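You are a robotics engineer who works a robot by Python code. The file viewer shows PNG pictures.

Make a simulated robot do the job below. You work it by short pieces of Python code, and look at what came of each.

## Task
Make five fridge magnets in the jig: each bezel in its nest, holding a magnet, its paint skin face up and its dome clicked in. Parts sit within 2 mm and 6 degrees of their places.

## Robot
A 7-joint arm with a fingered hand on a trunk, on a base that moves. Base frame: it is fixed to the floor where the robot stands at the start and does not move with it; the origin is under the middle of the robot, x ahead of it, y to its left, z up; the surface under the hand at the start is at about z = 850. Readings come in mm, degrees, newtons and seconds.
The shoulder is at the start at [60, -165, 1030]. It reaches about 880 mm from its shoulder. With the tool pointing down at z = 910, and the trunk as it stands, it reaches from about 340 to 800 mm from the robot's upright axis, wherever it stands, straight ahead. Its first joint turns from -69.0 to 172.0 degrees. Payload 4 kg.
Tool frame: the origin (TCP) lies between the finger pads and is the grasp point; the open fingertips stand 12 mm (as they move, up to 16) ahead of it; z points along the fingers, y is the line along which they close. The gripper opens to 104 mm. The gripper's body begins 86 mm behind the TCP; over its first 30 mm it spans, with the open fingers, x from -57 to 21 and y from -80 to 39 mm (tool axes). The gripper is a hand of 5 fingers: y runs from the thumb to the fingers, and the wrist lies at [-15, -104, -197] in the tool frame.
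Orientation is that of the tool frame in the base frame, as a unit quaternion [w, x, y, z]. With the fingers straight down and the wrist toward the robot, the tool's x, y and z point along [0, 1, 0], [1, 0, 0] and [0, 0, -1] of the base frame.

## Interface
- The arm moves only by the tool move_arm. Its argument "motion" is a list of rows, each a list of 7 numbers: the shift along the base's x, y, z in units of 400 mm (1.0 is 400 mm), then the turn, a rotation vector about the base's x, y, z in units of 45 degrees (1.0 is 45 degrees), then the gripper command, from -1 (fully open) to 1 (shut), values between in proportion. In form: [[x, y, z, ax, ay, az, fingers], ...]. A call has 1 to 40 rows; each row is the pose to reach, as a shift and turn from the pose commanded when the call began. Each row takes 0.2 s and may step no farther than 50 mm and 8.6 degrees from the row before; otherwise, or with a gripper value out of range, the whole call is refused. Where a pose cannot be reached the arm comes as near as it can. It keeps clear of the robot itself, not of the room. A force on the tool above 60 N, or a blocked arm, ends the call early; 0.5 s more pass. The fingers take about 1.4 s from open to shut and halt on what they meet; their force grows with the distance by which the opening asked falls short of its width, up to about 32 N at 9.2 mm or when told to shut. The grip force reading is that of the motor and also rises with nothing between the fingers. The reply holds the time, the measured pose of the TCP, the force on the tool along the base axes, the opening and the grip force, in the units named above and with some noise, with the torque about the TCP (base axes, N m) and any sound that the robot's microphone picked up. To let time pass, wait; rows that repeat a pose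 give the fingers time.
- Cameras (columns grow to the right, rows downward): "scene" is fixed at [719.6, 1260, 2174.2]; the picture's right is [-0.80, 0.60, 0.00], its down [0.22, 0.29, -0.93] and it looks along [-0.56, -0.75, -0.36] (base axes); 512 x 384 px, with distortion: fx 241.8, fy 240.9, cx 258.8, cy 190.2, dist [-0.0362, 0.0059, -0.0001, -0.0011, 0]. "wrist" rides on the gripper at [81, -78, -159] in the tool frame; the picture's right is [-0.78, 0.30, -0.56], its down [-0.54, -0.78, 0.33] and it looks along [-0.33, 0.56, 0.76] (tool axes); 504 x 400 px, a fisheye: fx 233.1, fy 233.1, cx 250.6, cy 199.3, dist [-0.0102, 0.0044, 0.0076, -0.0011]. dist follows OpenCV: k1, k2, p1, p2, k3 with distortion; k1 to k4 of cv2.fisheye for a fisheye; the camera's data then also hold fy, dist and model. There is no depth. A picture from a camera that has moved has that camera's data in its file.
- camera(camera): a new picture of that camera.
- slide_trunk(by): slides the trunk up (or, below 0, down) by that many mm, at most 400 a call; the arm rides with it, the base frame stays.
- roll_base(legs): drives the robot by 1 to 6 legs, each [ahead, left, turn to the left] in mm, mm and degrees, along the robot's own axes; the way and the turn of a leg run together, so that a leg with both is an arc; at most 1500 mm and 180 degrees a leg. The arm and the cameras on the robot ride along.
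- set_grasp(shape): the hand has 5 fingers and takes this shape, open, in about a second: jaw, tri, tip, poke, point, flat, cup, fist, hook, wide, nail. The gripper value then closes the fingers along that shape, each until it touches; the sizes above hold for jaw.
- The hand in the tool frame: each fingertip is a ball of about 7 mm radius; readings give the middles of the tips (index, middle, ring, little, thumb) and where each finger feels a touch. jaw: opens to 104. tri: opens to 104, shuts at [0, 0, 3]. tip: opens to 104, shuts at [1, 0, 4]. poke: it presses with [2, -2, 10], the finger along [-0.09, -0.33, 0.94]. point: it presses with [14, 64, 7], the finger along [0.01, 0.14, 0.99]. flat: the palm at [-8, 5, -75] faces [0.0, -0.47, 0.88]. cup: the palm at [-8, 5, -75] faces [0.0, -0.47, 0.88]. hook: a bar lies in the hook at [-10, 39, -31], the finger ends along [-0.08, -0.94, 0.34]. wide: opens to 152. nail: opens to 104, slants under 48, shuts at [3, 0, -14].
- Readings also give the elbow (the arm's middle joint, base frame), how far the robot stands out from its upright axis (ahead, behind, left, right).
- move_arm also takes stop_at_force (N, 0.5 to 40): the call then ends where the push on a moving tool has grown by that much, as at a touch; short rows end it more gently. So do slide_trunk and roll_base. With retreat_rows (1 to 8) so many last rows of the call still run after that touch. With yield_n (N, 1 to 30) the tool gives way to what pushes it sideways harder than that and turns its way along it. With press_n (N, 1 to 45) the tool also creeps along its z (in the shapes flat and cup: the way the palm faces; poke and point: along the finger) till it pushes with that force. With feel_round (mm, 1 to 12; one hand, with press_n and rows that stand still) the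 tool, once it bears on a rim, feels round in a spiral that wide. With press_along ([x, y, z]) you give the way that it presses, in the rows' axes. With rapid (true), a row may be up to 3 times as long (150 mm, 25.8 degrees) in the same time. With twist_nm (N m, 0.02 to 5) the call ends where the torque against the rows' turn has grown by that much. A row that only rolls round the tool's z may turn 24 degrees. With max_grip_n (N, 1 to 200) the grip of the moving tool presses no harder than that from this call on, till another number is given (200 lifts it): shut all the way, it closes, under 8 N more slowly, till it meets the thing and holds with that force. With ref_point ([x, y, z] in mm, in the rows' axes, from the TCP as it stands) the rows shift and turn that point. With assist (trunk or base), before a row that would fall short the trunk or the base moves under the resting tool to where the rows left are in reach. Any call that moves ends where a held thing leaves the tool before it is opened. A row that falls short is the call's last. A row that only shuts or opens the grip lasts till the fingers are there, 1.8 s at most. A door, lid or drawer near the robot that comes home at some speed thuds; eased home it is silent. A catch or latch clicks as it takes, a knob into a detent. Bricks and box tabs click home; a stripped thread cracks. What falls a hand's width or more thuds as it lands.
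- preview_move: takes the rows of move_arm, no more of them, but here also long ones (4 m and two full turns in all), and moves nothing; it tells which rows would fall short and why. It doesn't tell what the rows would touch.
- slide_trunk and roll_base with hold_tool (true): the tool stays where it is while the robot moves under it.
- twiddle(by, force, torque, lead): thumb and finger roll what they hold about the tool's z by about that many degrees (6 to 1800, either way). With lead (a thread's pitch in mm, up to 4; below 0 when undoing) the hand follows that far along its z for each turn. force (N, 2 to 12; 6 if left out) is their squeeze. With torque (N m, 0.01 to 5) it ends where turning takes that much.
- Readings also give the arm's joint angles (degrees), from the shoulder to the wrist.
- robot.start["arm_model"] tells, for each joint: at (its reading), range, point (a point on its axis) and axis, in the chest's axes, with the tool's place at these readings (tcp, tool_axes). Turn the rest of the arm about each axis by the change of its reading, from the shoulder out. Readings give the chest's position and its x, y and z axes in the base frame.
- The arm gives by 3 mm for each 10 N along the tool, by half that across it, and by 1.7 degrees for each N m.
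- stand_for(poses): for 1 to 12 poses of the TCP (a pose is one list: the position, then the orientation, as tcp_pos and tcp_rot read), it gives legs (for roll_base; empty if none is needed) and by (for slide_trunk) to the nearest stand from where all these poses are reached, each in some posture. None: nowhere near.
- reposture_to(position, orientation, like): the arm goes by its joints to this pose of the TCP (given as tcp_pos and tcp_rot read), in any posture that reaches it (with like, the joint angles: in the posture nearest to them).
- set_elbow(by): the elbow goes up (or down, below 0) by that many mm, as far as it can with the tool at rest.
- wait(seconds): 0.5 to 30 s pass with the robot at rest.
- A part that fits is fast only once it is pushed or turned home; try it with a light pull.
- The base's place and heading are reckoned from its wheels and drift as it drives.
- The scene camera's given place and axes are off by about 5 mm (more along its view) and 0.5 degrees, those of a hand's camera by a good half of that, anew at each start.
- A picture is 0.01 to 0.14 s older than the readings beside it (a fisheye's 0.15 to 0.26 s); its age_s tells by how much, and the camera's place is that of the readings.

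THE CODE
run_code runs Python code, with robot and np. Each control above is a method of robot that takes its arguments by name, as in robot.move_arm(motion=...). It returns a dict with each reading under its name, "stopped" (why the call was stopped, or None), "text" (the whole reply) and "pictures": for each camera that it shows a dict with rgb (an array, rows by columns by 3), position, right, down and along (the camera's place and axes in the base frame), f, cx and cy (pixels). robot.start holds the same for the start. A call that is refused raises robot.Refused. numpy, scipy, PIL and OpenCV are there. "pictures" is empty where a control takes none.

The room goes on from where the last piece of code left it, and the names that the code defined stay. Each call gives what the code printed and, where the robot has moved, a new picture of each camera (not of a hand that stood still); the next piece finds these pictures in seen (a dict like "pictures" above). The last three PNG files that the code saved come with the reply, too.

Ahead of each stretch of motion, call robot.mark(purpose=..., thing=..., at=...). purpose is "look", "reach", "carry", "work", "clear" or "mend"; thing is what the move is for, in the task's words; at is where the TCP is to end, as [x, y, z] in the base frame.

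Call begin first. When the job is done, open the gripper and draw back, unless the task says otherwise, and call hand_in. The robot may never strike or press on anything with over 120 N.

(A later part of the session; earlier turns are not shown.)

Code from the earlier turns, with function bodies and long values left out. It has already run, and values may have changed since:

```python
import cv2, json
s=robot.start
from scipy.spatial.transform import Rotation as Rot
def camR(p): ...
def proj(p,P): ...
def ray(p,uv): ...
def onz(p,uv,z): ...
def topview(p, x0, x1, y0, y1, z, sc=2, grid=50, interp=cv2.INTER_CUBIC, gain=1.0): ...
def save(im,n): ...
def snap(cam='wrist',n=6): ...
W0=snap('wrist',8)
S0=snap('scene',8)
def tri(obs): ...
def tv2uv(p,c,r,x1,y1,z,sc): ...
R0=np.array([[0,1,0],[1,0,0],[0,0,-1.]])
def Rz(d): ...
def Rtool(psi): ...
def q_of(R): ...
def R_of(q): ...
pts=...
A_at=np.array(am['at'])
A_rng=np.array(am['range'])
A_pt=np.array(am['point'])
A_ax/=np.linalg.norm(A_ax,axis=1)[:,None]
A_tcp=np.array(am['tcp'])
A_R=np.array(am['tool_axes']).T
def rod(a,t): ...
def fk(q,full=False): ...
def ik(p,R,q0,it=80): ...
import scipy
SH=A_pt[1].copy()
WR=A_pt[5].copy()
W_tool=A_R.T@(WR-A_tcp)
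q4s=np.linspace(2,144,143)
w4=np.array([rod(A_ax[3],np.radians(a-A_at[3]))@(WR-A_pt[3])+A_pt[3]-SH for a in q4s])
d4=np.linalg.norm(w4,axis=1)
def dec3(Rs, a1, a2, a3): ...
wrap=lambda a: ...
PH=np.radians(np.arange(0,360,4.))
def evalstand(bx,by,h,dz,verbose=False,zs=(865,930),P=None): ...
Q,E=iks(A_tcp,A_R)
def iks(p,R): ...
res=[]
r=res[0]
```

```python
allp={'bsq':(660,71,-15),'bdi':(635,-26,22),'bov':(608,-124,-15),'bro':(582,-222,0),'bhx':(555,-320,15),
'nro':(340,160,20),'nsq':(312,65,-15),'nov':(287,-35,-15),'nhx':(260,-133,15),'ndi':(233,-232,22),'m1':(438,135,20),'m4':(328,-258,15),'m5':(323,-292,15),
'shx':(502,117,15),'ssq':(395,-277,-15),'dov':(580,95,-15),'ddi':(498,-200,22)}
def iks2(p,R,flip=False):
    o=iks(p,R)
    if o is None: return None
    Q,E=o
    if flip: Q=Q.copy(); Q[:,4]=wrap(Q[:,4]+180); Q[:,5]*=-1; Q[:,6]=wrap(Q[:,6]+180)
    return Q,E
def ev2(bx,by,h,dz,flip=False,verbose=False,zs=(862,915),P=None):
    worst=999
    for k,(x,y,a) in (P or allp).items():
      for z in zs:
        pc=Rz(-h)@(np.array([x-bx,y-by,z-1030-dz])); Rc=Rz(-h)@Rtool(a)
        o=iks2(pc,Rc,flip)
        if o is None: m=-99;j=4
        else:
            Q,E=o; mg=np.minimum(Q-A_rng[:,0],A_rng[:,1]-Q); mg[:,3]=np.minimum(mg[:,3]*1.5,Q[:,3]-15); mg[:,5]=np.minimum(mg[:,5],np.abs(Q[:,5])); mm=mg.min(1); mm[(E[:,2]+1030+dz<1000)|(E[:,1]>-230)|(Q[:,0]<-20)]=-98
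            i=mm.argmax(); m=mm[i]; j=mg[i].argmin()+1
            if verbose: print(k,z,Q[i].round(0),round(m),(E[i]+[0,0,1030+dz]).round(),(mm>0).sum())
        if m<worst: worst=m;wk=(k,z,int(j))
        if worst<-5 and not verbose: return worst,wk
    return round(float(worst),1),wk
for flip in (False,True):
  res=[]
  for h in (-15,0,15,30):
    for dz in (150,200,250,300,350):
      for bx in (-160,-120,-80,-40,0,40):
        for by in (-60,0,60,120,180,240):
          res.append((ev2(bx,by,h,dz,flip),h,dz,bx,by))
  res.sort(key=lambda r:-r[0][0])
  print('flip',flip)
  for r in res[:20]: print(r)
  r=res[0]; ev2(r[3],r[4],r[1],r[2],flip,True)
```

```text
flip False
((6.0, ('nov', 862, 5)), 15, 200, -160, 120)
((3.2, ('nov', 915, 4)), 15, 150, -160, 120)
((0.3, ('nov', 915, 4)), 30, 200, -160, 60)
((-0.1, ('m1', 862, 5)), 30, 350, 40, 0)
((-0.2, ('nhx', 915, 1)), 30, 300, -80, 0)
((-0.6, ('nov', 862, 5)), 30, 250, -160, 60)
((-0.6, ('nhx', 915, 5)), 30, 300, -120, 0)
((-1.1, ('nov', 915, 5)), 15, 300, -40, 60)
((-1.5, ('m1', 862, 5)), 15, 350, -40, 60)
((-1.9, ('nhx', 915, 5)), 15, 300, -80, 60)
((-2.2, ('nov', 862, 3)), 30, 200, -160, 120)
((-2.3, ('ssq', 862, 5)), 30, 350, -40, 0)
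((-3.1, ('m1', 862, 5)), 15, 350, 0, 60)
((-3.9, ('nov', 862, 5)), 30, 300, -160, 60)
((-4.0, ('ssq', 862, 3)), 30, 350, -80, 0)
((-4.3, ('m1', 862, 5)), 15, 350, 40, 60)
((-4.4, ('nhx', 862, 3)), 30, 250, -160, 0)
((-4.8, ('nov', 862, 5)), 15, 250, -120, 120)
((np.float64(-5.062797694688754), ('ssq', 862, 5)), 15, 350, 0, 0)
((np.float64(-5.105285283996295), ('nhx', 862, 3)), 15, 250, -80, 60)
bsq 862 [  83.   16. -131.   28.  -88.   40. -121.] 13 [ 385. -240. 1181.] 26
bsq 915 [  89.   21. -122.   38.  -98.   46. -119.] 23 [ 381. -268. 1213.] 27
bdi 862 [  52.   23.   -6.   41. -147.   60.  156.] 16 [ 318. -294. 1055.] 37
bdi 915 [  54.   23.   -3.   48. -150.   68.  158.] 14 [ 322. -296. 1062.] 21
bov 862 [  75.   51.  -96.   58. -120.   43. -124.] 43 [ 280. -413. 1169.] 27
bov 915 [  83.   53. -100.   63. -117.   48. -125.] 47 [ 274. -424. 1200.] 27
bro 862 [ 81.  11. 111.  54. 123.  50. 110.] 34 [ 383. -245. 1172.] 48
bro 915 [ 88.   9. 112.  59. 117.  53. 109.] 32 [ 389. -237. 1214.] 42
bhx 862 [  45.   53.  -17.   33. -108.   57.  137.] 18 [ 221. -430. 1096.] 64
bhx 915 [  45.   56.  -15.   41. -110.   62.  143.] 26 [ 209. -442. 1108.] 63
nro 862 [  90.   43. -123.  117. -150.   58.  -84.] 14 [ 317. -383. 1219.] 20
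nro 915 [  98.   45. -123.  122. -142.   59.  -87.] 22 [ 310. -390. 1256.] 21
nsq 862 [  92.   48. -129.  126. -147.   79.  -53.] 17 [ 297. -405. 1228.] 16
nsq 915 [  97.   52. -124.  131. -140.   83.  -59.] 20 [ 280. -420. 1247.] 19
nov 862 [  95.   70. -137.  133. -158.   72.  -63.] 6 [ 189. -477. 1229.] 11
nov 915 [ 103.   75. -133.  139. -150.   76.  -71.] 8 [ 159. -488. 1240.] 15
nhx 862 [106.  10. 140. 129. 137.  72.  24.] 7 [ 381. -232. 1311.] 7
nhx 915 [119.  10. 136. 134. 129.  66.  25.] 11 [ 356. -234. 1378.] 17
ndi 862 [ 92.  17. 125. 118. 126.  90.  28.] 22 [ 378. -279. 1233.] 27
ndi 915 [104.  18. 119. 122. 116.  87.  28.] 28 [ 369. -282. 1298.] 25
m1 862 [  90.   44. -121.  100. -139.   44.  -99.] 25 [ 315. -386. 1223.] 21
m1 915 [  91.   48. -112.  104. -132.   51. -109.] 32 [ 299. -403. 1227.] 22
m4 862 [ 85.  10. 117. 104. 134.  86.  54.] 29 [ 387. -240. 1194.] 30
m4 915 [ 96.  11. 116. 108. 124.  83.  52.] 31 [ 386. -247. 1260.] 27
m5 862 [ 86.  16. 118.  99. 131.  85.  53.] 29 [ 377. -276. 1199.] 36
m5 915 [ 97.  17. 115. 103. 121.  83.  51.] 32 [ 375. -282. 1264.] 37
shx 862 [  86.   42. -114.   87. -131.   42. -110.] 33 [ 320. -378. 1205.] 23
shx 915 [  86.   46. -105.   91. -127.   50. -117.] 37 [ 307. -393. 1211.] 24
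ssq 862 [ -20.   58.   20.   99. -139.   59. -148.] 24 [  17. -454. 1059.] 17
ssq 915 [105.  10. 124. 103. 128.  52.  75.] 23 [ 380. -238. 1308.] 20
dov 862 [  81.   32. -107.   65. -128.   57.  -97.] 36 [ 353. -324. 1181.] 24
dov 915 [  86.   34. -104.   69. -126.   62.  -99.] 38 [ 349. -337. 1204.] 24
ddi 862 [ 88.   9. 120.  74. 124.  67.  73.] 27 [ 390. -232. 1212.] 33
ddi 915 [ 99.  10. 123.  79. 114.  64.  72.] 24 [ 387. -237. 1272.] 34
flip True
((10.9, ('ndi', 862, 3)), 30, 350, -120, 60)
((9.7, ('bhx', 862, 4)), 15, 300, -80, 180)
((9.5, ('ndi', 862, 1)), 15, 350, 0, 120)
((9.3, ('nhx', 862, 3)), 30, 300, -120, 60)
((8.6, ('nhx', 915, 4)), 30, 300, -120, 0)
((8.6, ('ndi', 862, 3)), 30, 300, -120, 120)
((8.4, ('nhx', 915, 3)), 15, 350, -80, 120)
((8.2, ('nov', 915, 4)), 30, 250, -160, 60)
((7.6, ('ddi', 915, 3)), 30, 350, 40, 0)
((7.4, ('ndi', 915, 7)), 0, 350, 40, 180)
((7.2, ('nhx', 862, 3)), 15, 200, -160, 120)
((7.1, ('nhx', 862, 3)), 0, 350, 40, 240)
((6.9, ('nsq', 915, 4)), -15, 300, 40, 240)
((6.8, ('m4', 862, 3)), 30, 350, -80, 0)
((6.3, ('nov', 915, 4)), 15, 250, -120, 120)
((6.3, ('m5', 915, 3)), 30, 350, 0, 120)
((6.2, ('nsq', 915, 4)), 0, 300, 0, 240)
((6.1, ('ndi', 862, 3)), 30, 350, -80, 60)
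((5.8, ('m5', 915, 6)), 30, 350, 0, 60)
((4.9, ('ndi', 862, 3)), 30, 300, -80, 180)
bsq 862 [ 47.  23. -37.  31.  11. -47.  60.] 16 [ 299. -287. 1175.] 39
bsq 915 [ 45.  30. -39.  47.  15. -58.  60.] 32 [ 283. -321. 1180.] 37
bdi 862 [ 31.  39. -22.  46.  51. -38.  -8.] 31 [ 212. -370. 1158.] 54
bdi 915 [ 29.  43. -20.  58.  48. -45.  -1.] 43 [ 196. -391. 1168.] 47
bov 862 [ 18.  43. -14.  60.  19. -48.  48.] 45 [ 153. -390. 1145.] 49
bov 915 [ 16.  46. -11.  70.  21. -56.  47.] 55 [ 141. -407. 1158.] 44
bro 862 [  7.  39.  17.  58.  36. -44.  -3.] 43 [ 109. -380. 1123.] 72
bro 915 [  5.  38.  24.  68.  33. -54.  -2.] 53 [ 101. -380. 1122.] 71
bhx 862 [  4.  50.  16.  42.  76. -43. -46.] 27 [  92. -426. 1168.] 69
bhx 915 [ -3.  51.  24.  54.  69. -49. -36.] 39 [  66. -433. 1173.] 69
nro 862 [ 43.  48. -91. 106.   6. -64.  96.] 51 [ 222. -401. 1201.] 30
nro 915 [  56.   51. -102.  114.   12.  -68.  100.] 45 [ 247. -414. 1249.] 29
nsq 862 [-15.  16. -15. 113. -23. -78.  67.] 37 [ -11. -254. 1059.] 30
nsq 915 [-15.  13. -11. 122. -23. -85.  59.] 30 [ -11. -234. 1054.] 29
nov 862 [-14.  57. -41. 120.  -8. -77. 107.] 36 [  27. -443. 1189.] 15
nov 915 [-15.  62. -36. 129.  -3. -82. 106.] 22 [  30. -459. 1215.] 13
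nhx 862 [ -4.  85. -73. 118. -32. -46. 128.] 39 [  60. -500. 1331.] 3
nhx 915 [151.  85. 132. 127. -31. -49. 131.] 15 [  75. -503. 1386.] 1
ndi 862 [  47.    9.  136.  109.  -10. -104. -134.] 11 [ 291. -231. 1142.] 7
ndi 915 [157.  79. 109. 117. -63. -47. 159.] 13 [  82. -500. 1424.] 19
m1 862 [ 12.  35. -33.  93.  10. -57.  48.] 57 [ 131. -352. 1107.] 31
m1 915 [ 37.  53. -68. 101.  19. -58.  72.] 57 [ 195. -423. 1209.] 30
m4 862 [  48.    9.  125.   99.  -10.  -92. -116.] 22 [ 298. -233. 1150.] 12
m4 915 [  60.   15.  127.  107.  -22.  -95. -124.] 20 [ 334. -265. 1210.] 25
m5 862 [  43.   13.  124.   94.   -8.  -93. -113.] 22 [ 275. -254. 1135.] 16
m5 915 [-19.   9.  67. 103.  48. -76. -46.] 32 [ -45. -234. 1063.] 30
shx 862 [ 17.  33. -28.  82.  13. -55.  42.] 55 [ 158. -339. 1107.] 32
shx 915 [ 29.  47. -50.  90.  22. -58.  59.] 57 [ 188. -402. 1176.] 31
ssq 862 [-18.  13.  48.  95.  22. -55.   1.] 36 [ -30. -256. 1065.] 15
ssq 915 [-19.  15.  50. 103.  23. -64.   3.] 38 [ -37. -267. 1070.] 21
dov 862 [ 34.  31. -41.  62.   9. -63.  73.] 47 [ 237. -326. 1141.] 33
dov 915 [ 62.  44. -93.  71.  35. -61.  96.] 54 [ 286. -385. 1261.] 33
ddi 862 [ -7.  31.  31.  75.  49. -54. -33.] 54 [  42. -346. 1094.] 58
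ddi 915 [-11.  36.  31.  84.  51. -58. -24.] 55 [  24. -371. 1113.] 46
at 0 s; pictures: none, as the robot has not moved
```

```python
SQ=(-15,75,-105);HX=(-45,15,75);RO=(-45,-15,15,45)
def locs(dia):
    return {'nov':(287,-35,(-15,)),'ndi':(233,-232,(dia,)),'bdi':(635,-26,(dia,)),'bsq':(660,71,(-15,)),'bhx':(555,-320,(-45,15)),'nhx':(260,-133,HX),'nsq':(312,65,SQ),'nro':(340,160,RO),
    'bov':(608,-124,(-15,)),'bro':(582,-222,(-15,)),'m1':(438,135,RO),'m5':(323,-292,(-15,0,15)),'ssq':(395,-277,SQ),'dov':(580,95,(-15,)),'ddi':(498,-200,(dia,)),'sdi':(418,-180,(dia,)),'sov':(447,-78,(-15,))}
def marg(x,y,z,a,bx,by,h,dz,flip):
    pc=Rz(-h)@(np.array([x-bx,y-by,z-1030-dz])); Rc=Rz(-h)@Rtool(a)
    o=iks2(pc,Rc,flip)
    if o is None: return -99,None,None,0
    Q,E=o; mg=np.minimum(Q-A_rng[:,0],A_rng[:,1]-Q); mg[:,3]=np.minimum(mg[:,3]*1.5,Q[:,3]-15); mg[:,5]=np.minimum(mg[:,5],np.abs(Q[:,5])); mm=mg.min(1)
    bad=(E[:,2]+1030+dz<990)|(E[:,1]>-230)
    if not flip: bad|=(Q[:,4]>0)|(Q[:,2]>40)
    else: bad|=(Q[:,2]>70)
    mm[bad]=-98; i=mm.argmax()
    return mm[i],Q[i],E[i]+[0,0,1030+dz],mg[i].argmin()+1
def ev3(bx,by,h,dz,flip,dia,verbose=False,zs=(862,910)):
    worst=999
    for k,(x,y,As) in locs(dia).items():
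        best=-999
        for a in As:
            o=[marg(x,y,z,a,bx,by,h,dz,flip) for z in zs]; o=min(o,key=lambda t:t[0])
            if verbose and o[1] is not None: print('  ',k,a,round(o[0]),o[1].round(0),o[2].round(0))
            if o[0]>best: best=o[0];bj=o[3]
            if best>worst and not verbose: break
        if best<worst: worst=best;wk=(k,int(bj))
        if worst<0 and not verbose: break
    return round(float(worst),1),wk
import time
for flip in (False,True):
  res=[]; t0=time.time()
  for dia in (22,-52):
   for h in (-30,-15,0,15,30):
    for dz in (0,100,150,200,250,300,350):
      for bx in (-200,-160,-120,-80,-40,0):
        for by in (-60,0,60,120,180,240):
          res.append((ev3(bx,by,h,dz,flip,dia),dia,h,dz,bx,by))
  res.sort(key=lambda r:-r[0][0])
  print('flip',flip,time.time()-t0)
  for r in res[:20]: print(r)
  r=res[0]; ev3(r[4],r[5],r[2],r[3],flip,r[1],True)
```

```text
flip False 26.450639486312866
((9.0, ('nov', 4)), -52, 0, 150, -120, 240)
((5.5, ('bro', 7)), -52, 0, 200, -120, 240)
((3.9, ('ndi', 4)), 22, 15, 250, -80, 0)
((3.8, ('nov', 3)), 22, 15, 300, -40, 0)
((3.8, ('ndi', 3)), -52, 30, 350, -80, -60)
((2.8, ('nov', 5)), -52, 0, 200, -80, 240)
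((2.5, ('ndi', 5)), -52, 30, 350, -40, -60)
((1.8, ('nov', 4)), -52, 0, 100, -120, 180)
((1.3, ('ndi', 4)), -52, 30, 300, -80, -60)
((1.1, ('ndi', 5)), 22, 30, 350, -80, -60)
((0.5, ('ndi', 4)), 22, 30, 250, -120, -60)
((0.4, ('ndi', 7)), 22, 30, 300, -120, 0)
((-0.1, ('nov', 5)), 22, 15, 250, -160, 120)
((-0.1, ('ndi', 7)), 22, 30, 300, -160, 0)
((-0.1, ('ndi', 5)), -52, -15, 300, -40, 60)
((-0.1, ('nov', 5)), -52, 15, 250, -160, 120)
((-0.1, ('ndi', 5)), -52, 15, 250, -120, 60)
((-0.2, ('ndi', 5)), -52, 15, 300, -80, 0)
((-0.3, ('nov', 5)), 22, -30, 250, -40, 240)
((-0.3, ('nov', 5)), 22, 15, 250, -80, 60)
   nov -15 9 [  -4.   61.   -1.  138. -144.   87. -126.] [  67. -460. 1014.]
   ndi -52 17 [ -49.   65.   37.  124. -147.   76. -106.] [ -34. -475. 1080.]
   bdi -52 25 [  88.   20. -118.   40. -107.   62.  -95.] [ 383. -262. 1160.]
   bsq -15 28 [  87.   18. -115.   43. -103.   44. -126.] [ 385. -252. 1158.]
   bhx -45 21 [  88.   47. -122.   36.  -89.   40. -134.] [ 303. -398. 1161.]
   nhx -45 13 [ -42.   80.   29.  135. -141.   84.  -92.] [  38. -500. 1133.]
   nhx 15 -2 [ -29.   54.   38.  124. -111.   73.  174.] [ -20. -445. 1006.]
   nhx 75 38 [-24.  78.  22. 102. -66.  77. 107.] [  47. -497. 1114.]
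   nsq -15 10 [  40.   59.  -51.  137. -148.   96. -104.] [ 190. -445. 1043.]
   nsq 75 35 [  88.   72. -102.  115.  -71.   48.  137.] [ 179. -481. 1174.]
   nsq -105 18 [ 110.   31. -129.  112.  -84.   95.   -2.] [ 342. -325. 1273.]
   nro -45 23 [ 108.   26. -124.  122. -113.   88.  -37.] [ 359. -294. 1268.]
   nro -15 23 [ 107.   37. -124.  129. -131.   77.  -63.] [ 331. -353. 1252.]
   nro 15 19 [  80.   52. -104.  127. -145.   63. -104.] [ 277. -420. 1138.]
   nro 45 26 [  99.   57. -115.  124. -116.   39. -146.] [ 258. -437. 1205.]
   bov -15 29 [  93.   44. -113.   56.  -98.   42. -143.] [ 315. -385. 1189.]
   bro -15 9 [  84.   49. -106.   46.  -89.   37. -163.] [ 293. -407. 1151.]
   m1 -45 29 [  95.   28. -118.  101. -123.   84.  -54.] [ 365. -308. 1200.]
   m1 -15 29 [  93.   39. -116.  108. -135.   68.  -79.] [ 334. -361. 1189.]
   m1 15 31 [  92.   47. -114.  108. -133.   47. -112.] [ 304. -398. 1182.]
   m1 45 2 [ 107.   47. -127.  103.  -89.   28. -170.] [ 294. -399. 1244.]
   m5 -15 9 [ -38.   74.   38.   99. -113.   55. -163.] [  19. -493. 1106.]
   m5 0 7 [  -6.   55.   33.   93. -117.   77.  165.] [  56. -447.  993.]
   m5 15 26 [   0.   54.   32.   87. -110.   83.  146.] [  76. -445.  991.]
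   ssq -15 18 [  86.   87.  -98.   90. -106.   43. -154.] [  97. -501. 1175.]
   ssq 75 12 [ 57.  52. -25.  27. -97. 101.  73.] [ 250. -425. 1080.]
   ssq -105 25 [ 102.   63. -122.   78. -112.   90.  -57.] [ 226. -457. 1207.]
   dov -15 39 [  87.   31. -107.   74. -125.   56. -105.] [ 357. -323. 1159.]
   ddi -52 37 [  86.   59. -105.   78. -127.   63.  -94.] [ 248. -444. 1162.]
   sdi -52 31 [  94.   69. -116.   99. -132.   67.  -83.] [ 194. -475. 1182.]
   sov -15 32 [  90.   66. -111.  102. -132.   51. -109.] [ 210. -467. 1174.]
flip True 64.19097113609314
((23.6, ('nov', 4)), 22, 15, 350, -80, 180)
((23.6, ('nov', 4)), -52, 15, 350, -80, 180)
((23.3, ('nov', 4)), 22, 15, 350, -40, 240)
((22.7, ('ndi', 1)), -52, 15, 350, -40, 240)
((22.0, ('nov', 4)), 22, 15, 350, -80, 120)
((22.0, ('nov', 4)), -52, 15, 350, -80, 120)
((21.2, ('nov', 4)), 22, 0, 350, 0, 240)
((21.2, ('nov', 4)), -52, 0, 350, 0, 240)
((20.2, ('ndi', 1)), 22, 30, 350, -120, 120)
((19.4, ('nov', 4)), 22, 15, 350, 0, 240)
((18.9, ('nov', 4)), 22, 15, 300, -120, 180)
((18.9, ('nov', 4)), -52, 15, 300, -120, 180)
((18.2, ('nov', 4)), 22, 15, 350, -40, 180)
((17.2, ('nov', 4)), 22, 0, 350, 0, 180)
((17.2, ('nov', 4)), -52, 0, 350, 0, 180)
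((17.2, ('ndi', 1)), -52, 30, 350, -120, 120)
((17.1, ('ndi', 1)), -52, 15, 350, -40, 180)
((17.0, ('nov', 4)), 22, 15, 300, -80, 240)
((17.0, ('nov', 4)), -52, 15, 300, -80, 240)
((16.5, ('nov', 4)), 22, 15, 350, -40, 120)
   nov -15 24 [-36.  59. -14. 128.  -5. -64.  86.] [ -32. -451. 1223.]
   ndi 22 34 [-29.  11.  61. 103.  63. -78. -61.] [ -95. -248. 1088.]
   bdi 22 29 [ 36.  35. -28.  44.  61. -39. -25.] [ 237. -350. 1160.]
   bsq -15 28 [ 43.  23. -42.  43.  14. -48.  53.] [ 285. -286. 1159.]
   bhx -45 28 [ 21.  45.  -6.  43.  21. -44.  45.] [ 162. -404. 1164.]
   nhx -45 26 [-39.  14.  22. 126.  -6. -70.  56.] [-134. -252. 1113.]
   nhx 15 28 [-38.  11.  41. 118.  51. -61. -34.] [-133. -241. 1109.]
   nhx 75 31 [-33.  32.  36. 101.  80. -84. -85.] [ -82. -354. 1135.]
   nsq -15 27 [ 11.  59. -62. 126.  -2. -82. 101.] [ 104. -444. 1195.]
   nsq 75 47 [-16.  52. -12. 113.  71. -52. -46.] [  19. -430. 1172.]
   nsq -105 9 [  78.   29. -137.   98.   80.  -76. -163.] [ 352. -317. 1306.]
   nro -45 17 [  66.   32. -115.  111.   38.  -98.  154.] [ 325. -330. 1254.]
   nro -15 31 [ -8.  15. -25. 118. -21. -84.  58.] [  28. -245. 1051.]
   nro 15 35 [ 23.  52. -68. 120.   4. -67.  75.] [ 151. -420. 1178.]
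   nro 45 40 [ 11.  54. -50. 117.  25. -47.  30.] [ 112. -429. 1176.]
   bov -15 41 [ 25.  40. -21.  56.  26. -43.  33.] [ 185. -377. 1148.]
   bro -15 36 [ 19.  44.  -9.  51.  38. -39.  14.] [ 157. -397. 1154.]
   m1 -45 29 [  72.   35. -115.   98.   41.  -86.  142.] [ 328. -345. 1283.]
   m1 -15 40 [  63.   46. -107.  105.   22.  -74.  115.] [ 279. -394. 1264.]
   m1 15 56 [  5.  33. -29.  99.  10. -56.  36.] [ 100. -338. 1092.]
   m1 45 52 [  4.  29. -17.  94.  39. -53. -17.] [  96. -323. 1082.]
   m5 -15 42 [-23.  19.  52.  98.  39. -62. -16.] [ -52. -290. 1084.]
   m5 0 44 [-20.  21.  55.  93.  50. -67. -37.] [ -40. -300. 1084.]
   m5 15 44 [-22.  27.  54.  87.  62. -70. -52.] [ -44. -330. 1102.]
   ssq -15 49 [-17.  27.  42.  91.  35. -59.  -6.] [ -12. -331. 1092.]
   ssq 75 20 [  10.   51.   11.   35.   84.  -85. -116.] [ 115. -429. 1176.]
   ssq -105 33 [ 29.  75. -64.  83.  50. -82. 139.] [ 118. -486. 1291.]
   dov -15 55 [ 46.  38. -74.  70.  21. -56.  83.] [ 263. -357. 1191.]
   ddi 22 49 [  1.  44.   9.  64.  69. -49. -44.] [  83. -400. 1138.]
   sdi 22 51 [-14.  31.  32.  90.  56. -64. -38.] [   5. -350. 1101.]
   sov -15 56 [-10.  33.   2.  97.  10. -56.  40.] [  26. -347. 1096.]
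at 0 s; pictures: none, as the robot has not moved
```

```python
ed=np.array([np.cos(np.radians(-15.4)),np.sin(np.radians(-15.4)),0]); er=np.array([-ed[1],ed[0],0])
def onwall(p,uv,dw):
    D=ray(p,uv); t=(dw-p['position']@ed)/(D@ed); return p['position']+D*t[:,None]
# table's far edge seen by the wrist camera
print('table far edge depth', (onz(W0,[[147,107.5],[200,163],[250,220],[309,281]],850)@ed).round())
swW=[250+405/6,190/6]; swS=[80+222/5,170+565/5]
print('switch',tri([(W0,swW),(S0,swS)]), tri([(W0,swW),(S0,swS)])[0]@ed)
for dw in (670,690,710):
    X=onwall(S0,[[80+187/5,170+130/5],[80+100/5,170+355/5]],dw); print(dw,X.round())
    F=onz(S0,[[80+398/5,170+105/5],[80+400/5,170+308/5]],X[:,2].mean()); print('  front',F.round(),(F@ed).round())
res=[]
for h in (0,8,15):
  for dz in (330,350):
    for bx in (-100,-80,-60,-40,-20):
      for by in (120,160,200,240):
        res.append((ev3(bx,by,h,dz,True,22),h,dz,bx,by))
res.sort(key=lambda r:-r[0][0])
for r in res[:25]: print(r)
```

```text
table far edge depth [689. 693. 687. 686.]
switch (array([ 691.51911223,  -37.23827244, 1198.41748649]), [array([ 5.18, -0.56]), array([0.39, 0.96])]) 676.5792490867633
670 [[ 608. -317. 1621.]
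 [ 743.  175. 1613.]]
  front [[ 375. -260. 1617.]
 [ 517.  254. 1617.]] [430. 431.]
690 [[ 600. -419. 1586.]
 [ 745.  106. 1577.]]
  front [[ 352. -358. 1582.]
 [ 504.  189. 1582.]] [435. 436.]
710 [[ 593. -520. 1550.]
 [ 746.   36. 1541.]]
  front [[ 330. -456. 1546.]
 [ 491.  124. 1546.]] [439. 440.]
((23.9, ('nov', 4)), 8, 350, -60, 200)
((23.7, ('nov', 4)), 0, 350, -40, 200)
((23.7, ('nov', 4)), 0, 350, -20, 240)
((23.3, ('nov', 4)), 15, 350, -40, 240)
((22.7, ('nov', 4)), 15, 350, -80, 160)
((22.4, ('bhx', 4)), 8, 350, -40, 240)
((22.3, ('bhx', 4)), 15, 350, -80, 200)
((22.2, ('nov', 4)), 8, 330, -80, 200)
((22.1, ('nov', 4)), 8, 350, -60, 160)
((22.1, ('nov', 4)), 15, 350, -60, 200)
((22.0, ('nov', 4)), 15, 350, -80, 120)
((21.9, ('nov', 4)), 8, 350, -20, 240)
((21.7, ('nov', 4)), 0, 330, -40, 240)
((21.7, ('nov', 4)), 8, 350, -60, 120)
((21.2, ('nov', 4)), 15, 350, -20, 240)
((21.1, ('nov', 4)), 8, 350, -40, 200)
((21.1, ('nov', 4)), 15, 330, -100, 160)
((20.9, ('nov', 4)), 15, 330, -60, 240)
((20.8, ('nov', 4)), 0, 350, -20, 200)
((20.4, ('nov', 4)), 8, 330, -80, 160)
((20.0, ('nov', 4)), 15, 330, -80, 200)
((19.8, ('nov', 4)), 15, 350, -60, 160)
((19.6, ('bhx', 4)), 8, 330, -60, 240)
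((19.5, ('nov', 4)), 8, 330, -40, 240)
((19.5, ('nov', 4)), 15, 350, -40, 200)
at 0 s; pictures: none, as the robot has not moved
```

```python
views={'W0':W0}
def brief(r):
    return {k:r.get(k) for k in ('stopped','time','tcp_pos','tcp_rot','wrist_force','width','gripper_force','joint angles') if k in r}
# check that the arm can keep up during the trunk slide
for dz in (0,120,240,350):
    Q,E=iks(np.array([492.4,-88,53.3-dz]),R0); mg=np.minimum(Q-A_rng[:,0],A_rng[:,1]-Q).min(1); ok=(mg>0)&(Q[:,4]<0)
    print(dz,ok.sum(),Q[ok][::4].round(0).tolist())
robot.mark(purpose='reach',thing='square bezel',at=[455,111,1084])
r=robot.roll_base(legs=[[-40,200,0]]); print(r['text'])
W1=snap('wrist',6); W1['r']=r
```

```text
0 20 [[99.0, 37.0, -53.0, 108.0, -107.0, 114.0, -119.0], [160.0, 33.0, -133.0, 108.0, -69.0, 61.0, -121.0], [147.0, 41.0, -115.0, 108.0, -79.0, 74.0, -117.0], [130.0, 44.0, -94.0, 108.0, -88.0, 87.0, -115.0], [113.0, 42.0, -73.0, 108.0, -97.0, 101.0, -116.0]]
120 21 [[82.0, 42.0, -55.0, 121.0, -117.0, 107.0, -115.0], [153.0, 32.0, -141.0, 121.0, -87.0, 48.0, -103.0], [141.0, 41.0, -126.0, 121.0, -94.0, 62.0, -103.0], [124.0, 47.0, -105.0, 121.0, -100.0, 76.0, -105.0], [104.0, 48.0, -82.0, 121.0, -107.0, 90.0, -108.0], [86.0, 43.0, -60.0, 121.0, -115.0, 104.0, -113.0]]
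240 26 [[66.0, 45.0, -61.0, 126.0, -133.0, 97.0, -113.0], [52.0, 37.0, -43.0, 126.0, -141.0, 107.0, -124.0], [42.0, 25.0, -30.0, 126.0, -153.0, 115.0, -137.0], [131.0, 37.0, -136.0, 126.0, -116.0, 54.0, -84.0], [116.0, 46.0, -118.0, 126.0, -119.0, 67.0, -92.0], [96.0, 50.0, -95.0, 126.0, -123.0, 79.0, -99.0], [75.0, 48.0, -71.0, 126.0, -129.0, 91.0, -108.0]]
350 25 [[53.0, 46.0, -66.0, 123.0, -148.0, 86.0, -112.0], [37.0, 38.0, -48.0, 123.0, -155.0, 93.0, -124.0], [27.0, 28.0, -33.0, 123.0, -163.0, 98.0, -138.0], [111.0, 37.0, -136.0, 123.0, -138.0, 56.0, -73.0], [97.0, 45.0, -118.0, 123.0, -139.0, 66.0, -85.0], [78.0, 49.0, -95.0, 123.0, -142.0, 75.0, -97.0], [57.0, 47.0, -72.0, 123.0, -147.0, 84.0, -109.0]]
time: 2.1
tcp_pos: [453.3, 113.1, 1084.4]
tcp_rot: [-0.001, 0.707, 0.707, 0.0]
wrist_force: [-0.4, -0.1, -0.6]
moment: [-0.01, 0.01, -0.01]
width: 103.6
gripper_force: 0.0
shape: jaw
fingertips: [[6.6, 58.1, 2.9], [-10.8, 59.2, 3.9], [-27.2, 59.5, -0.5], [-43.1, 57.2, -19.0], [0.7, -58.5, 2.0]]
joint angles: [99.5, 36.0, -53.6, 108.5, -106.4, 114.3, -118.3]
elbow: [296.9, -149.9, 1091.3]
trunk travel left (down, up): [-525.0, 385.0]
robot x, y, heading: [-37.4, 204.6, 0.2]
stands out: [570.0, 240.0, 240.0, 431.0]
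chest position: [-38.6, 199.9, 1029.2]
chest axes: [[1.0, 0.0004, -0.0025], [-0.0004, 1.0, 0.002], [0.0025, -0.002, 1.0]]
at 2 s; pictures: scene, wrist
```

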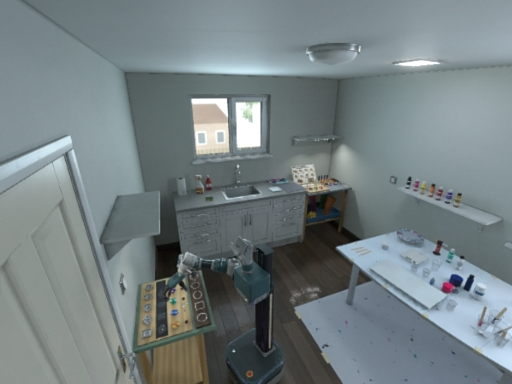

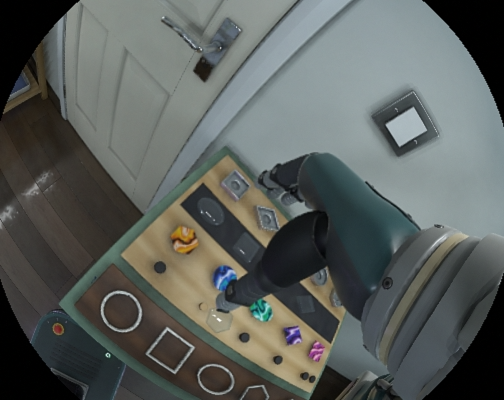

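```python
r=robot.slide_trunk(by=350,hold_tool=True); print(r['text'])
W2=snap('wrist',6); W2['r']=r
save(topview(W2,230,760,-400,300,860,2),'top_w2.png')
save(topview(W0,230,760,-400,300,860,2),'top_w0.png')
```

```text
time: 7.9
tcp_pos: [452.6, 112.7, 1084.0]
tcp_rot: [-0.002, 0.707, 0.707, -0.001]
wrist_force: [0.5, 0.2, -0.6]
moment: [0.03, 0.02, 0.02]
width: 103.6
gripper_force: 0.1
shape: jaw
fingertips: [[6.6, 58.1, 2.9], [-10.8, 59.2, 3.9], [-27.2, 59.5, -0.5], [-43.1, 57.2, -19.0], [0.7, -58.5, 2.0]]
joint angles: [60.5, 47.3, -74.7, 123.8, -145.5, 83.9, -106.7]
elbow: [233.5, -199.2, 1259.5]
trunk travel left (down, up): [-875.0, 35.0]
robot x, y, heading: [-37.5, 205.0, 0.2]
stands out: [571.0, 240.0, 240.0, 476.0]
chest position: [-37.1, 198.6, 1377.3]
chest axes: [[1.0, 0.0004, -0.0023], [-0.0004, 1.0, 0.0025], [0.0023, -0.0025, 1.0]]
at 8 s; pictures: scene, wrist, top_w2.png, top_w0.png
```

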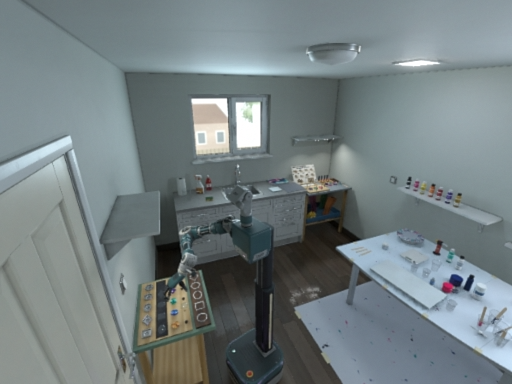

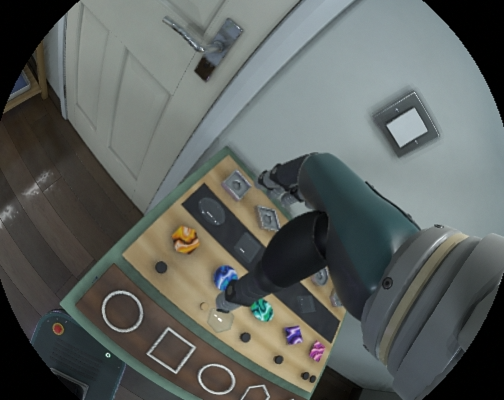

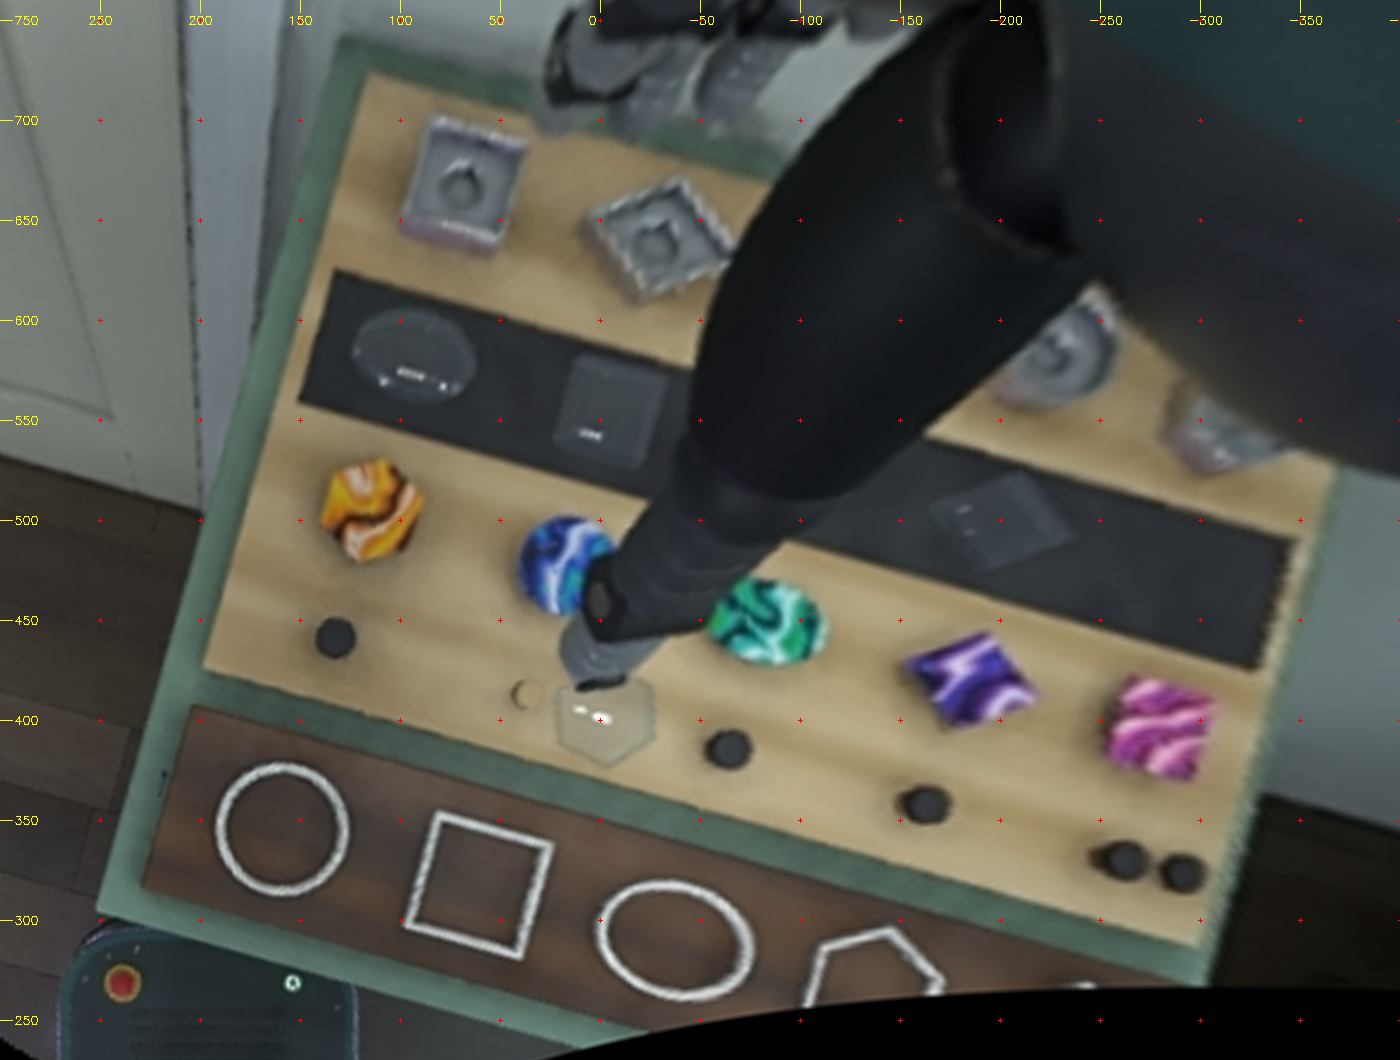

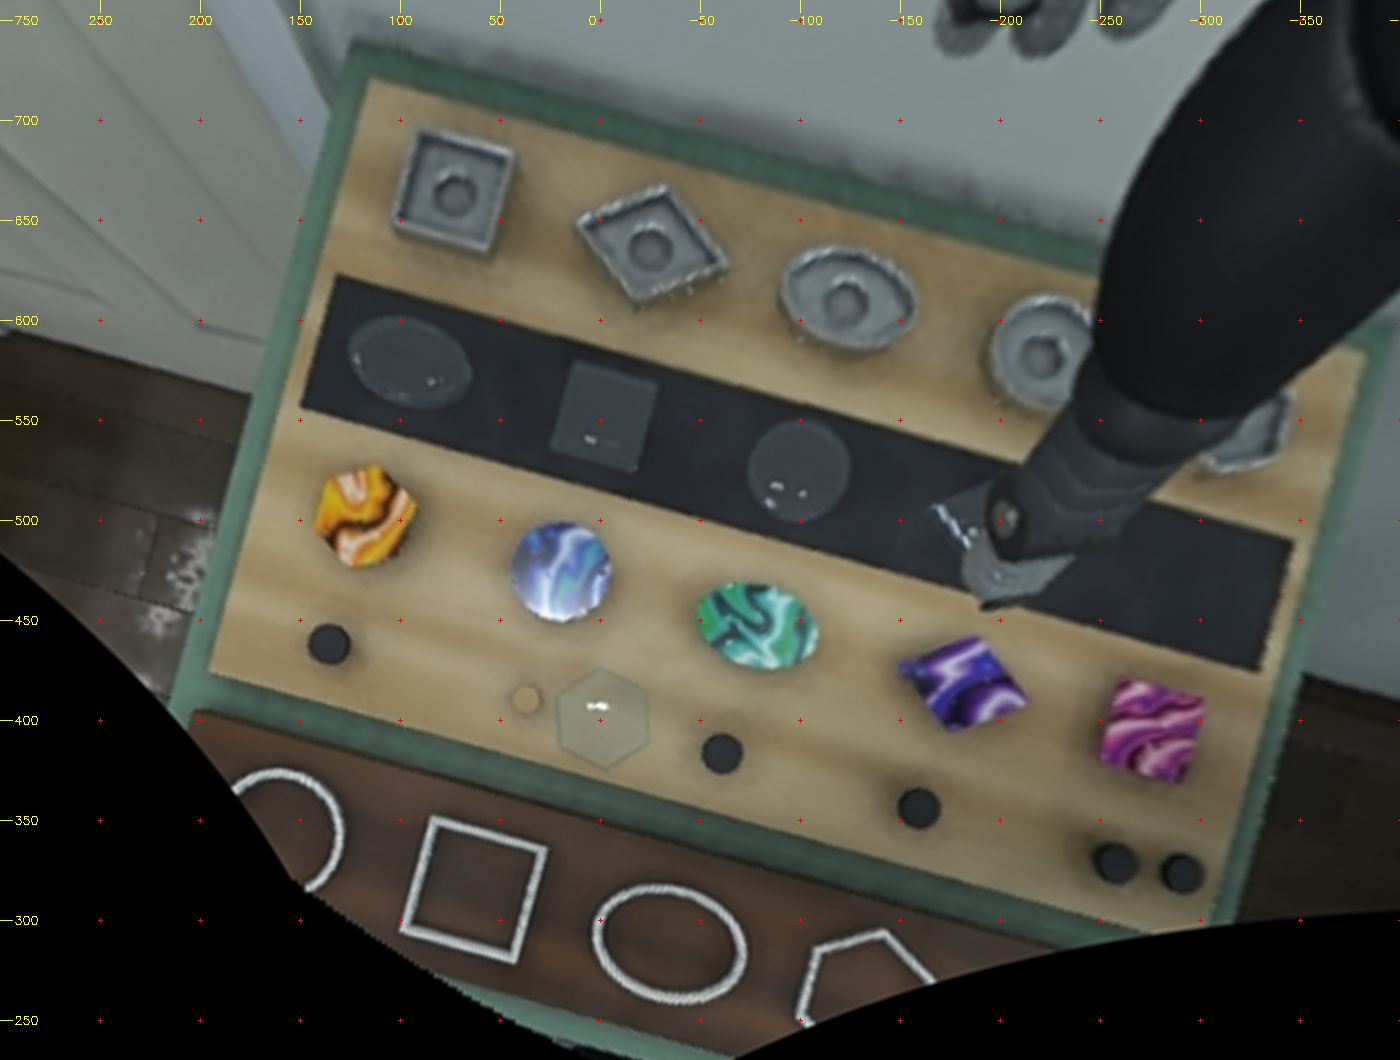

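```python
last=r
def chest(r): 
    C=np.array(r['chest axes']).T; return np.array(r['chest position']),C
cp,C=chest(last)
env=np.array([[x,y,z] for x in(-58,24) for y in(-68,74) for z in(11,-60)]+[[81,-78,-159],[110,-78,-159]])
q0=np.array(last['joint angles'])
print(cp+C@fk(q0)[0])
for tgt,a in (((500,70,1000),-15),((540,60,990),-15)):
    Q,E=iks2(C.T@(np.array(tgt)-cp),C.T@Rtool(a),True); mg=np.minimum(Q-A_rng[:,0],A_rng[:,1]-Q).min(1)
    ok=np.where(mg>10)[0]
    for i in ok[::3]:
        q1=Q[i]; dm=-1e9; zm=1e9; zx=-1e9
        for t in np.linspace(0,1,30):
            p,R=fk(q0+(q1-q0)*t); X=(cp+(C@(p[:,None]+R@env.T)).T); dm=max(dm,(X@ed).max()); zm=min(zm,X[:,2].min()); zx=max(zx,X[:,2].max())
        print(tgt,q1.round(0),(cp+C@E[i]).round(),round(mg[i]),'maxdepth',round(dm),'zmin',round(zm),round(zx))
```

```text
[ 451.79088784  114.1546229  1084.78856057]
(500, 70, 1000) [ 43.  42. -63. 108.  21. -82.  74.] [ 209. -178. 1191.] 33 maxdepth 613 zmin 989 1360
(500, 70, 1000) [ 33.  37. -49. 108.  15. -85.  64.] [ 185. -155. 1148.] 30 maxdepth 620 zmin 989 1384
(500, 70, 1000) [ 25.  30. -38. 108.   9. -87.  55.] [ 164. -122. 1112.] 28 maxdepth 625 zmin 989 1407
(500, 70, 1000) [ 20.  22. -28. 108.   3. -88.  45.] [ 145.  -82. 1083.] 27 maxdepth 628 zmin 989 1430
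(500, 70, 1000) [ 16.  13. -19. 108.  -3. -88.  35.] [ 129.  -35. 1062.] 27 maxdepth 630 zmin 989 1453
(500, 70, 1000) [ 13.   4. -11. 108.  -9. -87.  25.] [ 118.   16. 1051.] 27 maxdepth 631 zmin 989 1476
(500, 70, 1000) [ 12.  -5.  -4. 108. -15. -85.  15.] [ 111.   69. 1050.] 18 maxdepth 631 zmin 989 1501
(500, 70, 1000) [  99.   34. -135.  108.   38.  -58.  116.] [ 308. -144. 1407.] 12 maxdepth 548 zmin 989 1284
(500, 70, 1000) [  89.   40. -122.  108.   36.  -64.  107.] [ 291. -171. 1364.] 25 maxdepth 563 zmin 989 1290
(500, 70, 1000) [  78.   44. -107.  108.   33.  -70.   98.] [ 270. -187. 1317.] 36 maxdepth 579 zmin 989 1297
(500, 70, 1000) [ 65.  46. -90. 108.  29. -75.  89.] [ 248. -193. 1269.] 36 maxdepth 594 zmin 989 1319
(500, 70, 1000) [ 51.  44. -74. 108.  24. -79.  80.] [ 224. -188. 1221.] 36 maxdepth 606 zmin 989 1344
(540, 60, 990) [ 43.  39. -60.  99.  21. -78.  68.] [ 218. -163. 1183.] 37 maxdepth 652 zmin 979 1357
(540, 60, 990) [ 35.  33. -46.  99.  16. -81.  59.] [ 198. -139. 1145.] 34 maxdepth 658 zmin 979 1382
(540, 60, 990) [ 28.  27. -35.  99.  10. -83.  50.] [ 180. -106. 1112.] 32 maxdepth 663 zmin 979 1407
(540, 60, 990) [ 23.  19. -25.  99.   3. -84.  40.] [ 164.  -66. 1086.] 31 maxdepth 666 zmin 979 1431
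(540, 60, 990) [ 20.  11. -16.  99.  -3. -84.  31.] [ 152.  -21. 1068.] 31 maxdepth 668 zmin 979 1457
(540, 60, 990) [ 18.   2.  -8.  99. -10. -83.  22.] [ 144.   28. 1060.] 25 maxdepth 669 zmin 979 1483
(540, 60, 990) [ 17.  -7.   0.  99. -16. -81.  12.] [ 141.   77. 1061.] 16 maxdepth 671 zmin 979 1510
(540, 60, 990) [  97.   33. -135.   99.   41.  -52.  111.] [ 314. -135. 1399.] 12 maxdepth 588 zmin 979 1277
(540, 60, 990) [  89.   38. -122.   99.   39.  -58.  103.] [ 298. -160. 1360.] 25 maxdepth 601 zmin 979 1284
(540, 60, 990) [  78.   42. -107.   99.   35.  -64.   94.] [ 280. -176. 1316.] 40 maxdepth 617 zmin 979 1291
(540, 60, 990) [ 66.  43. -91.  99.  31. -69.  86.] [ 259. -182. 1271.] 45 maxdepth 630 zmin 979 1304
(540, 60, 990) [ 54.  42. -75.  99.  27. -74.  77.] [ 238. -178. 1226.] 41 maxdepth 643 zmin 979 1330
at 8 s; pictures: none, as the robot has not moved
```

```python
print('handle',onwall(W2,[[165,19],[215,48]],640).round())
tgt=np.array([480,70,985.]);a=-15
Q,E=iks2(C.T@(tgt-cp),C.T@Rtool(a),True); i=np.argmin(np.abs(Q[:,0]-58)+np.abs(Q[:,2]+85)); q1=Q[i]
XX=[]
for t in np.linspace(0,1,30):
    p,R=fk(q0+(q1-q0)*t); XX.append(cp+(C@(p[:,None]+R@env.T)).T)
XX=np.concatenate(XX); print(q1.round(),XX.min(0).round(),XX.max(0).round(),(XX@ed).max())
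assert (XX@ed).max()<600
robot.mark(purpose='reach',thing='square bezel',at=[655,70,868])
r=robot.set_grasp(shape='tri'); print(r['text'])
r=robot.reposture_to(position=tgt.tolist(),orientation=q_of(Rtool(a)),like=q1.round(1).tolist()); print(r['text'])
last=r
W3=snap('wrist',6); W3['r']=r
```

```text
handle [[ 772.  391. 1021.]
 [ 737.  265. 1046.]]
[ 58.  47. -86. 111.  25. -77.  89.] [289.  -5. 974.] [ 636.  369. 1316.] 579.5870375560196
time: 8.8
tcp_pos: [453.5, 112.1, 1084.3]
tcp_rot: [-0.001, 0.707, 0.707, 0.0]
wrist_force: [0.2, -0.2, 0.2]
moment: [0.01, 0.02, 0.02]
width: 102.1
gripper_force: 0.0
shape: tri
fingertips: [[8.1, 58.2, 3.3], [-9.1, 59.5, 4.4], [-24.2, -6.6, -52.5], [-37.1, -9.3, -56.0], [0.7, -58.5, 2.0]]
joint angles: [60.6, 47.3, -74.7, 123.8, -145.5, 83.9, -106.7]
elbow: [233.5, -199.2, 1259.5]
trunk travel left (down, up): [-875.0, 35.0]
robot x, y, heading: [-37.5, 205.0, 0.2]
stands out: [571.0, 240.0, 240.0, 476.0]
chest position: [-37.1, 198.6, 1377.3]
chest axes: [[1.0, 0.0004, -0.0023], [-0.0004, 1.0, 0.0025], [0.0023, -0.0025, 1.0]]
time: 14.1
tcp_pos: [479.3, 70.0, 985.5]
tcp_rot: [0.001, 0.793, 0.609, 0.001]
wrist_force: [0.4, 0.2, -0.1]
moment: [-0.01, 0.02, 0.01]
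width: 102.1
gripper_force: 0.0
shape: tri
fingertips: [[8.1, 58.2, 3.3], [-9.1, 59.5, 4.4], [-25.4, -8.1, -55.3], [-36.3, -8.5, -62.2], [-0.7, -60.0, 2.5]]
joint angles: [57.0, 46.2, -85.2, 111.1, 23.8, -77.2, 88.8]
elbow: [229.2, -194.2, 1245.8]
trunk travel left (down, up): [-875.0, 35.0]
robot x, y, heading: [-37.5, 205.0, 0.2]
stands out: [594.0, 240.0, 240.0, 466.0]
chest position: [-37.4, 198.6, 1380.1]
chest axes: [[1.0, 0.0004, -0.0023], [-0.0004, 1.0, 0.0026], [0.0023, -0.0026, 1.0]]
at 14 s; pictures: scene, wrist
```

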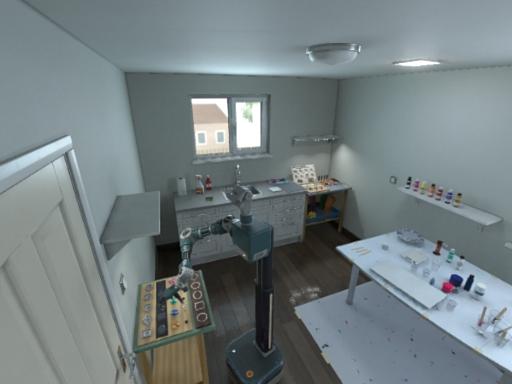

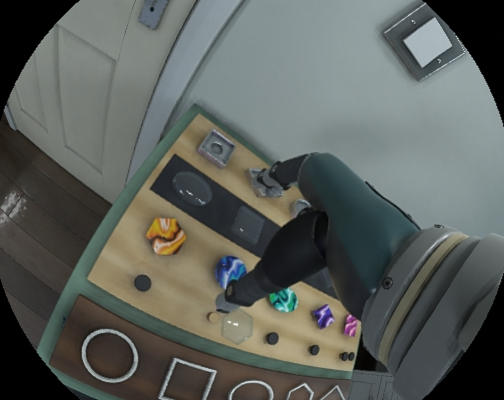

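```python
views.update(W1=W1,W2=W2,W3=W3); W0['r']=s
for k,p in views.items():
    R=R_of(p['r']['tcp_rot']); print(k,(R.T@(p['position']-p['r']['tcp_pos'])).round(2),(camR(p)@R).round(4).tolist())
def crop(p,c,half,z,sc=6,gain=1.3,grid=10):
    x0,x1,y0,y1=c[0]-half,c[0]+half,c[1]-half,c[1]+half
    im=topview(p,x0,x1,y0,y1,z,sc,0,gain=gain)
    if grid:
        for gx in np.arange(np.ceil(x0/grid)*grid,x1,grid):
            r=int((x1-gx)*sc); cv2.line(im,(0,r),(6,r),(255,255,0),1); cv2.putText(im,'%d'%gx,(8,r+4),0,.35,(255,255,0),1)
        for gy in np.arange(np.ceil(y0/grid)*grid,y1,grid):
            cc=int((y1-gy)*sc); cv2.line(im,(cc,0),(cc,6),(255,255,0),1); cv2.putText(im,'%d'%gy,(cc-12,18),0,.35,(255,255,0),1)
    return im
save(np.hstack([crop(p,(660,70),45,870,5) for p in (W0,W2,W3)]),'a.png')
save(topview(W3,230,760,-400,300,860,2),'top_w3.png')
```

```text
W0 [  81.03  -78.73 -161.17] [[-0.7757, 0.2968, -0.557], [-0.5356, -0.7764, 0.3321], [-0.3339, 0.5559, 0.7612]]
W1 [  81.23  -77.33 -160.98] [[-0.7749, 0.297, -0.5579], [-0.5364, -0.776, 0.3318], [-0.3344, 0.5564, 0.7607]]
W2 [  81.13  -76.68 -160.86] [[-0.7765, 0.2946, -0.557], [-0.5342, -0.7766, 0.3339], [-0.3342, 0.5568, 0.7604]]
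W3 [  80.5   -77.76 -160.29] [[-0.7763, 0.2949, -0.5572], [-0.5341, -0.7771, 0.3328], [-0.3348, 0.556, 0.7608]]
at 14 s; pictures: a.png, top_w3.png
```

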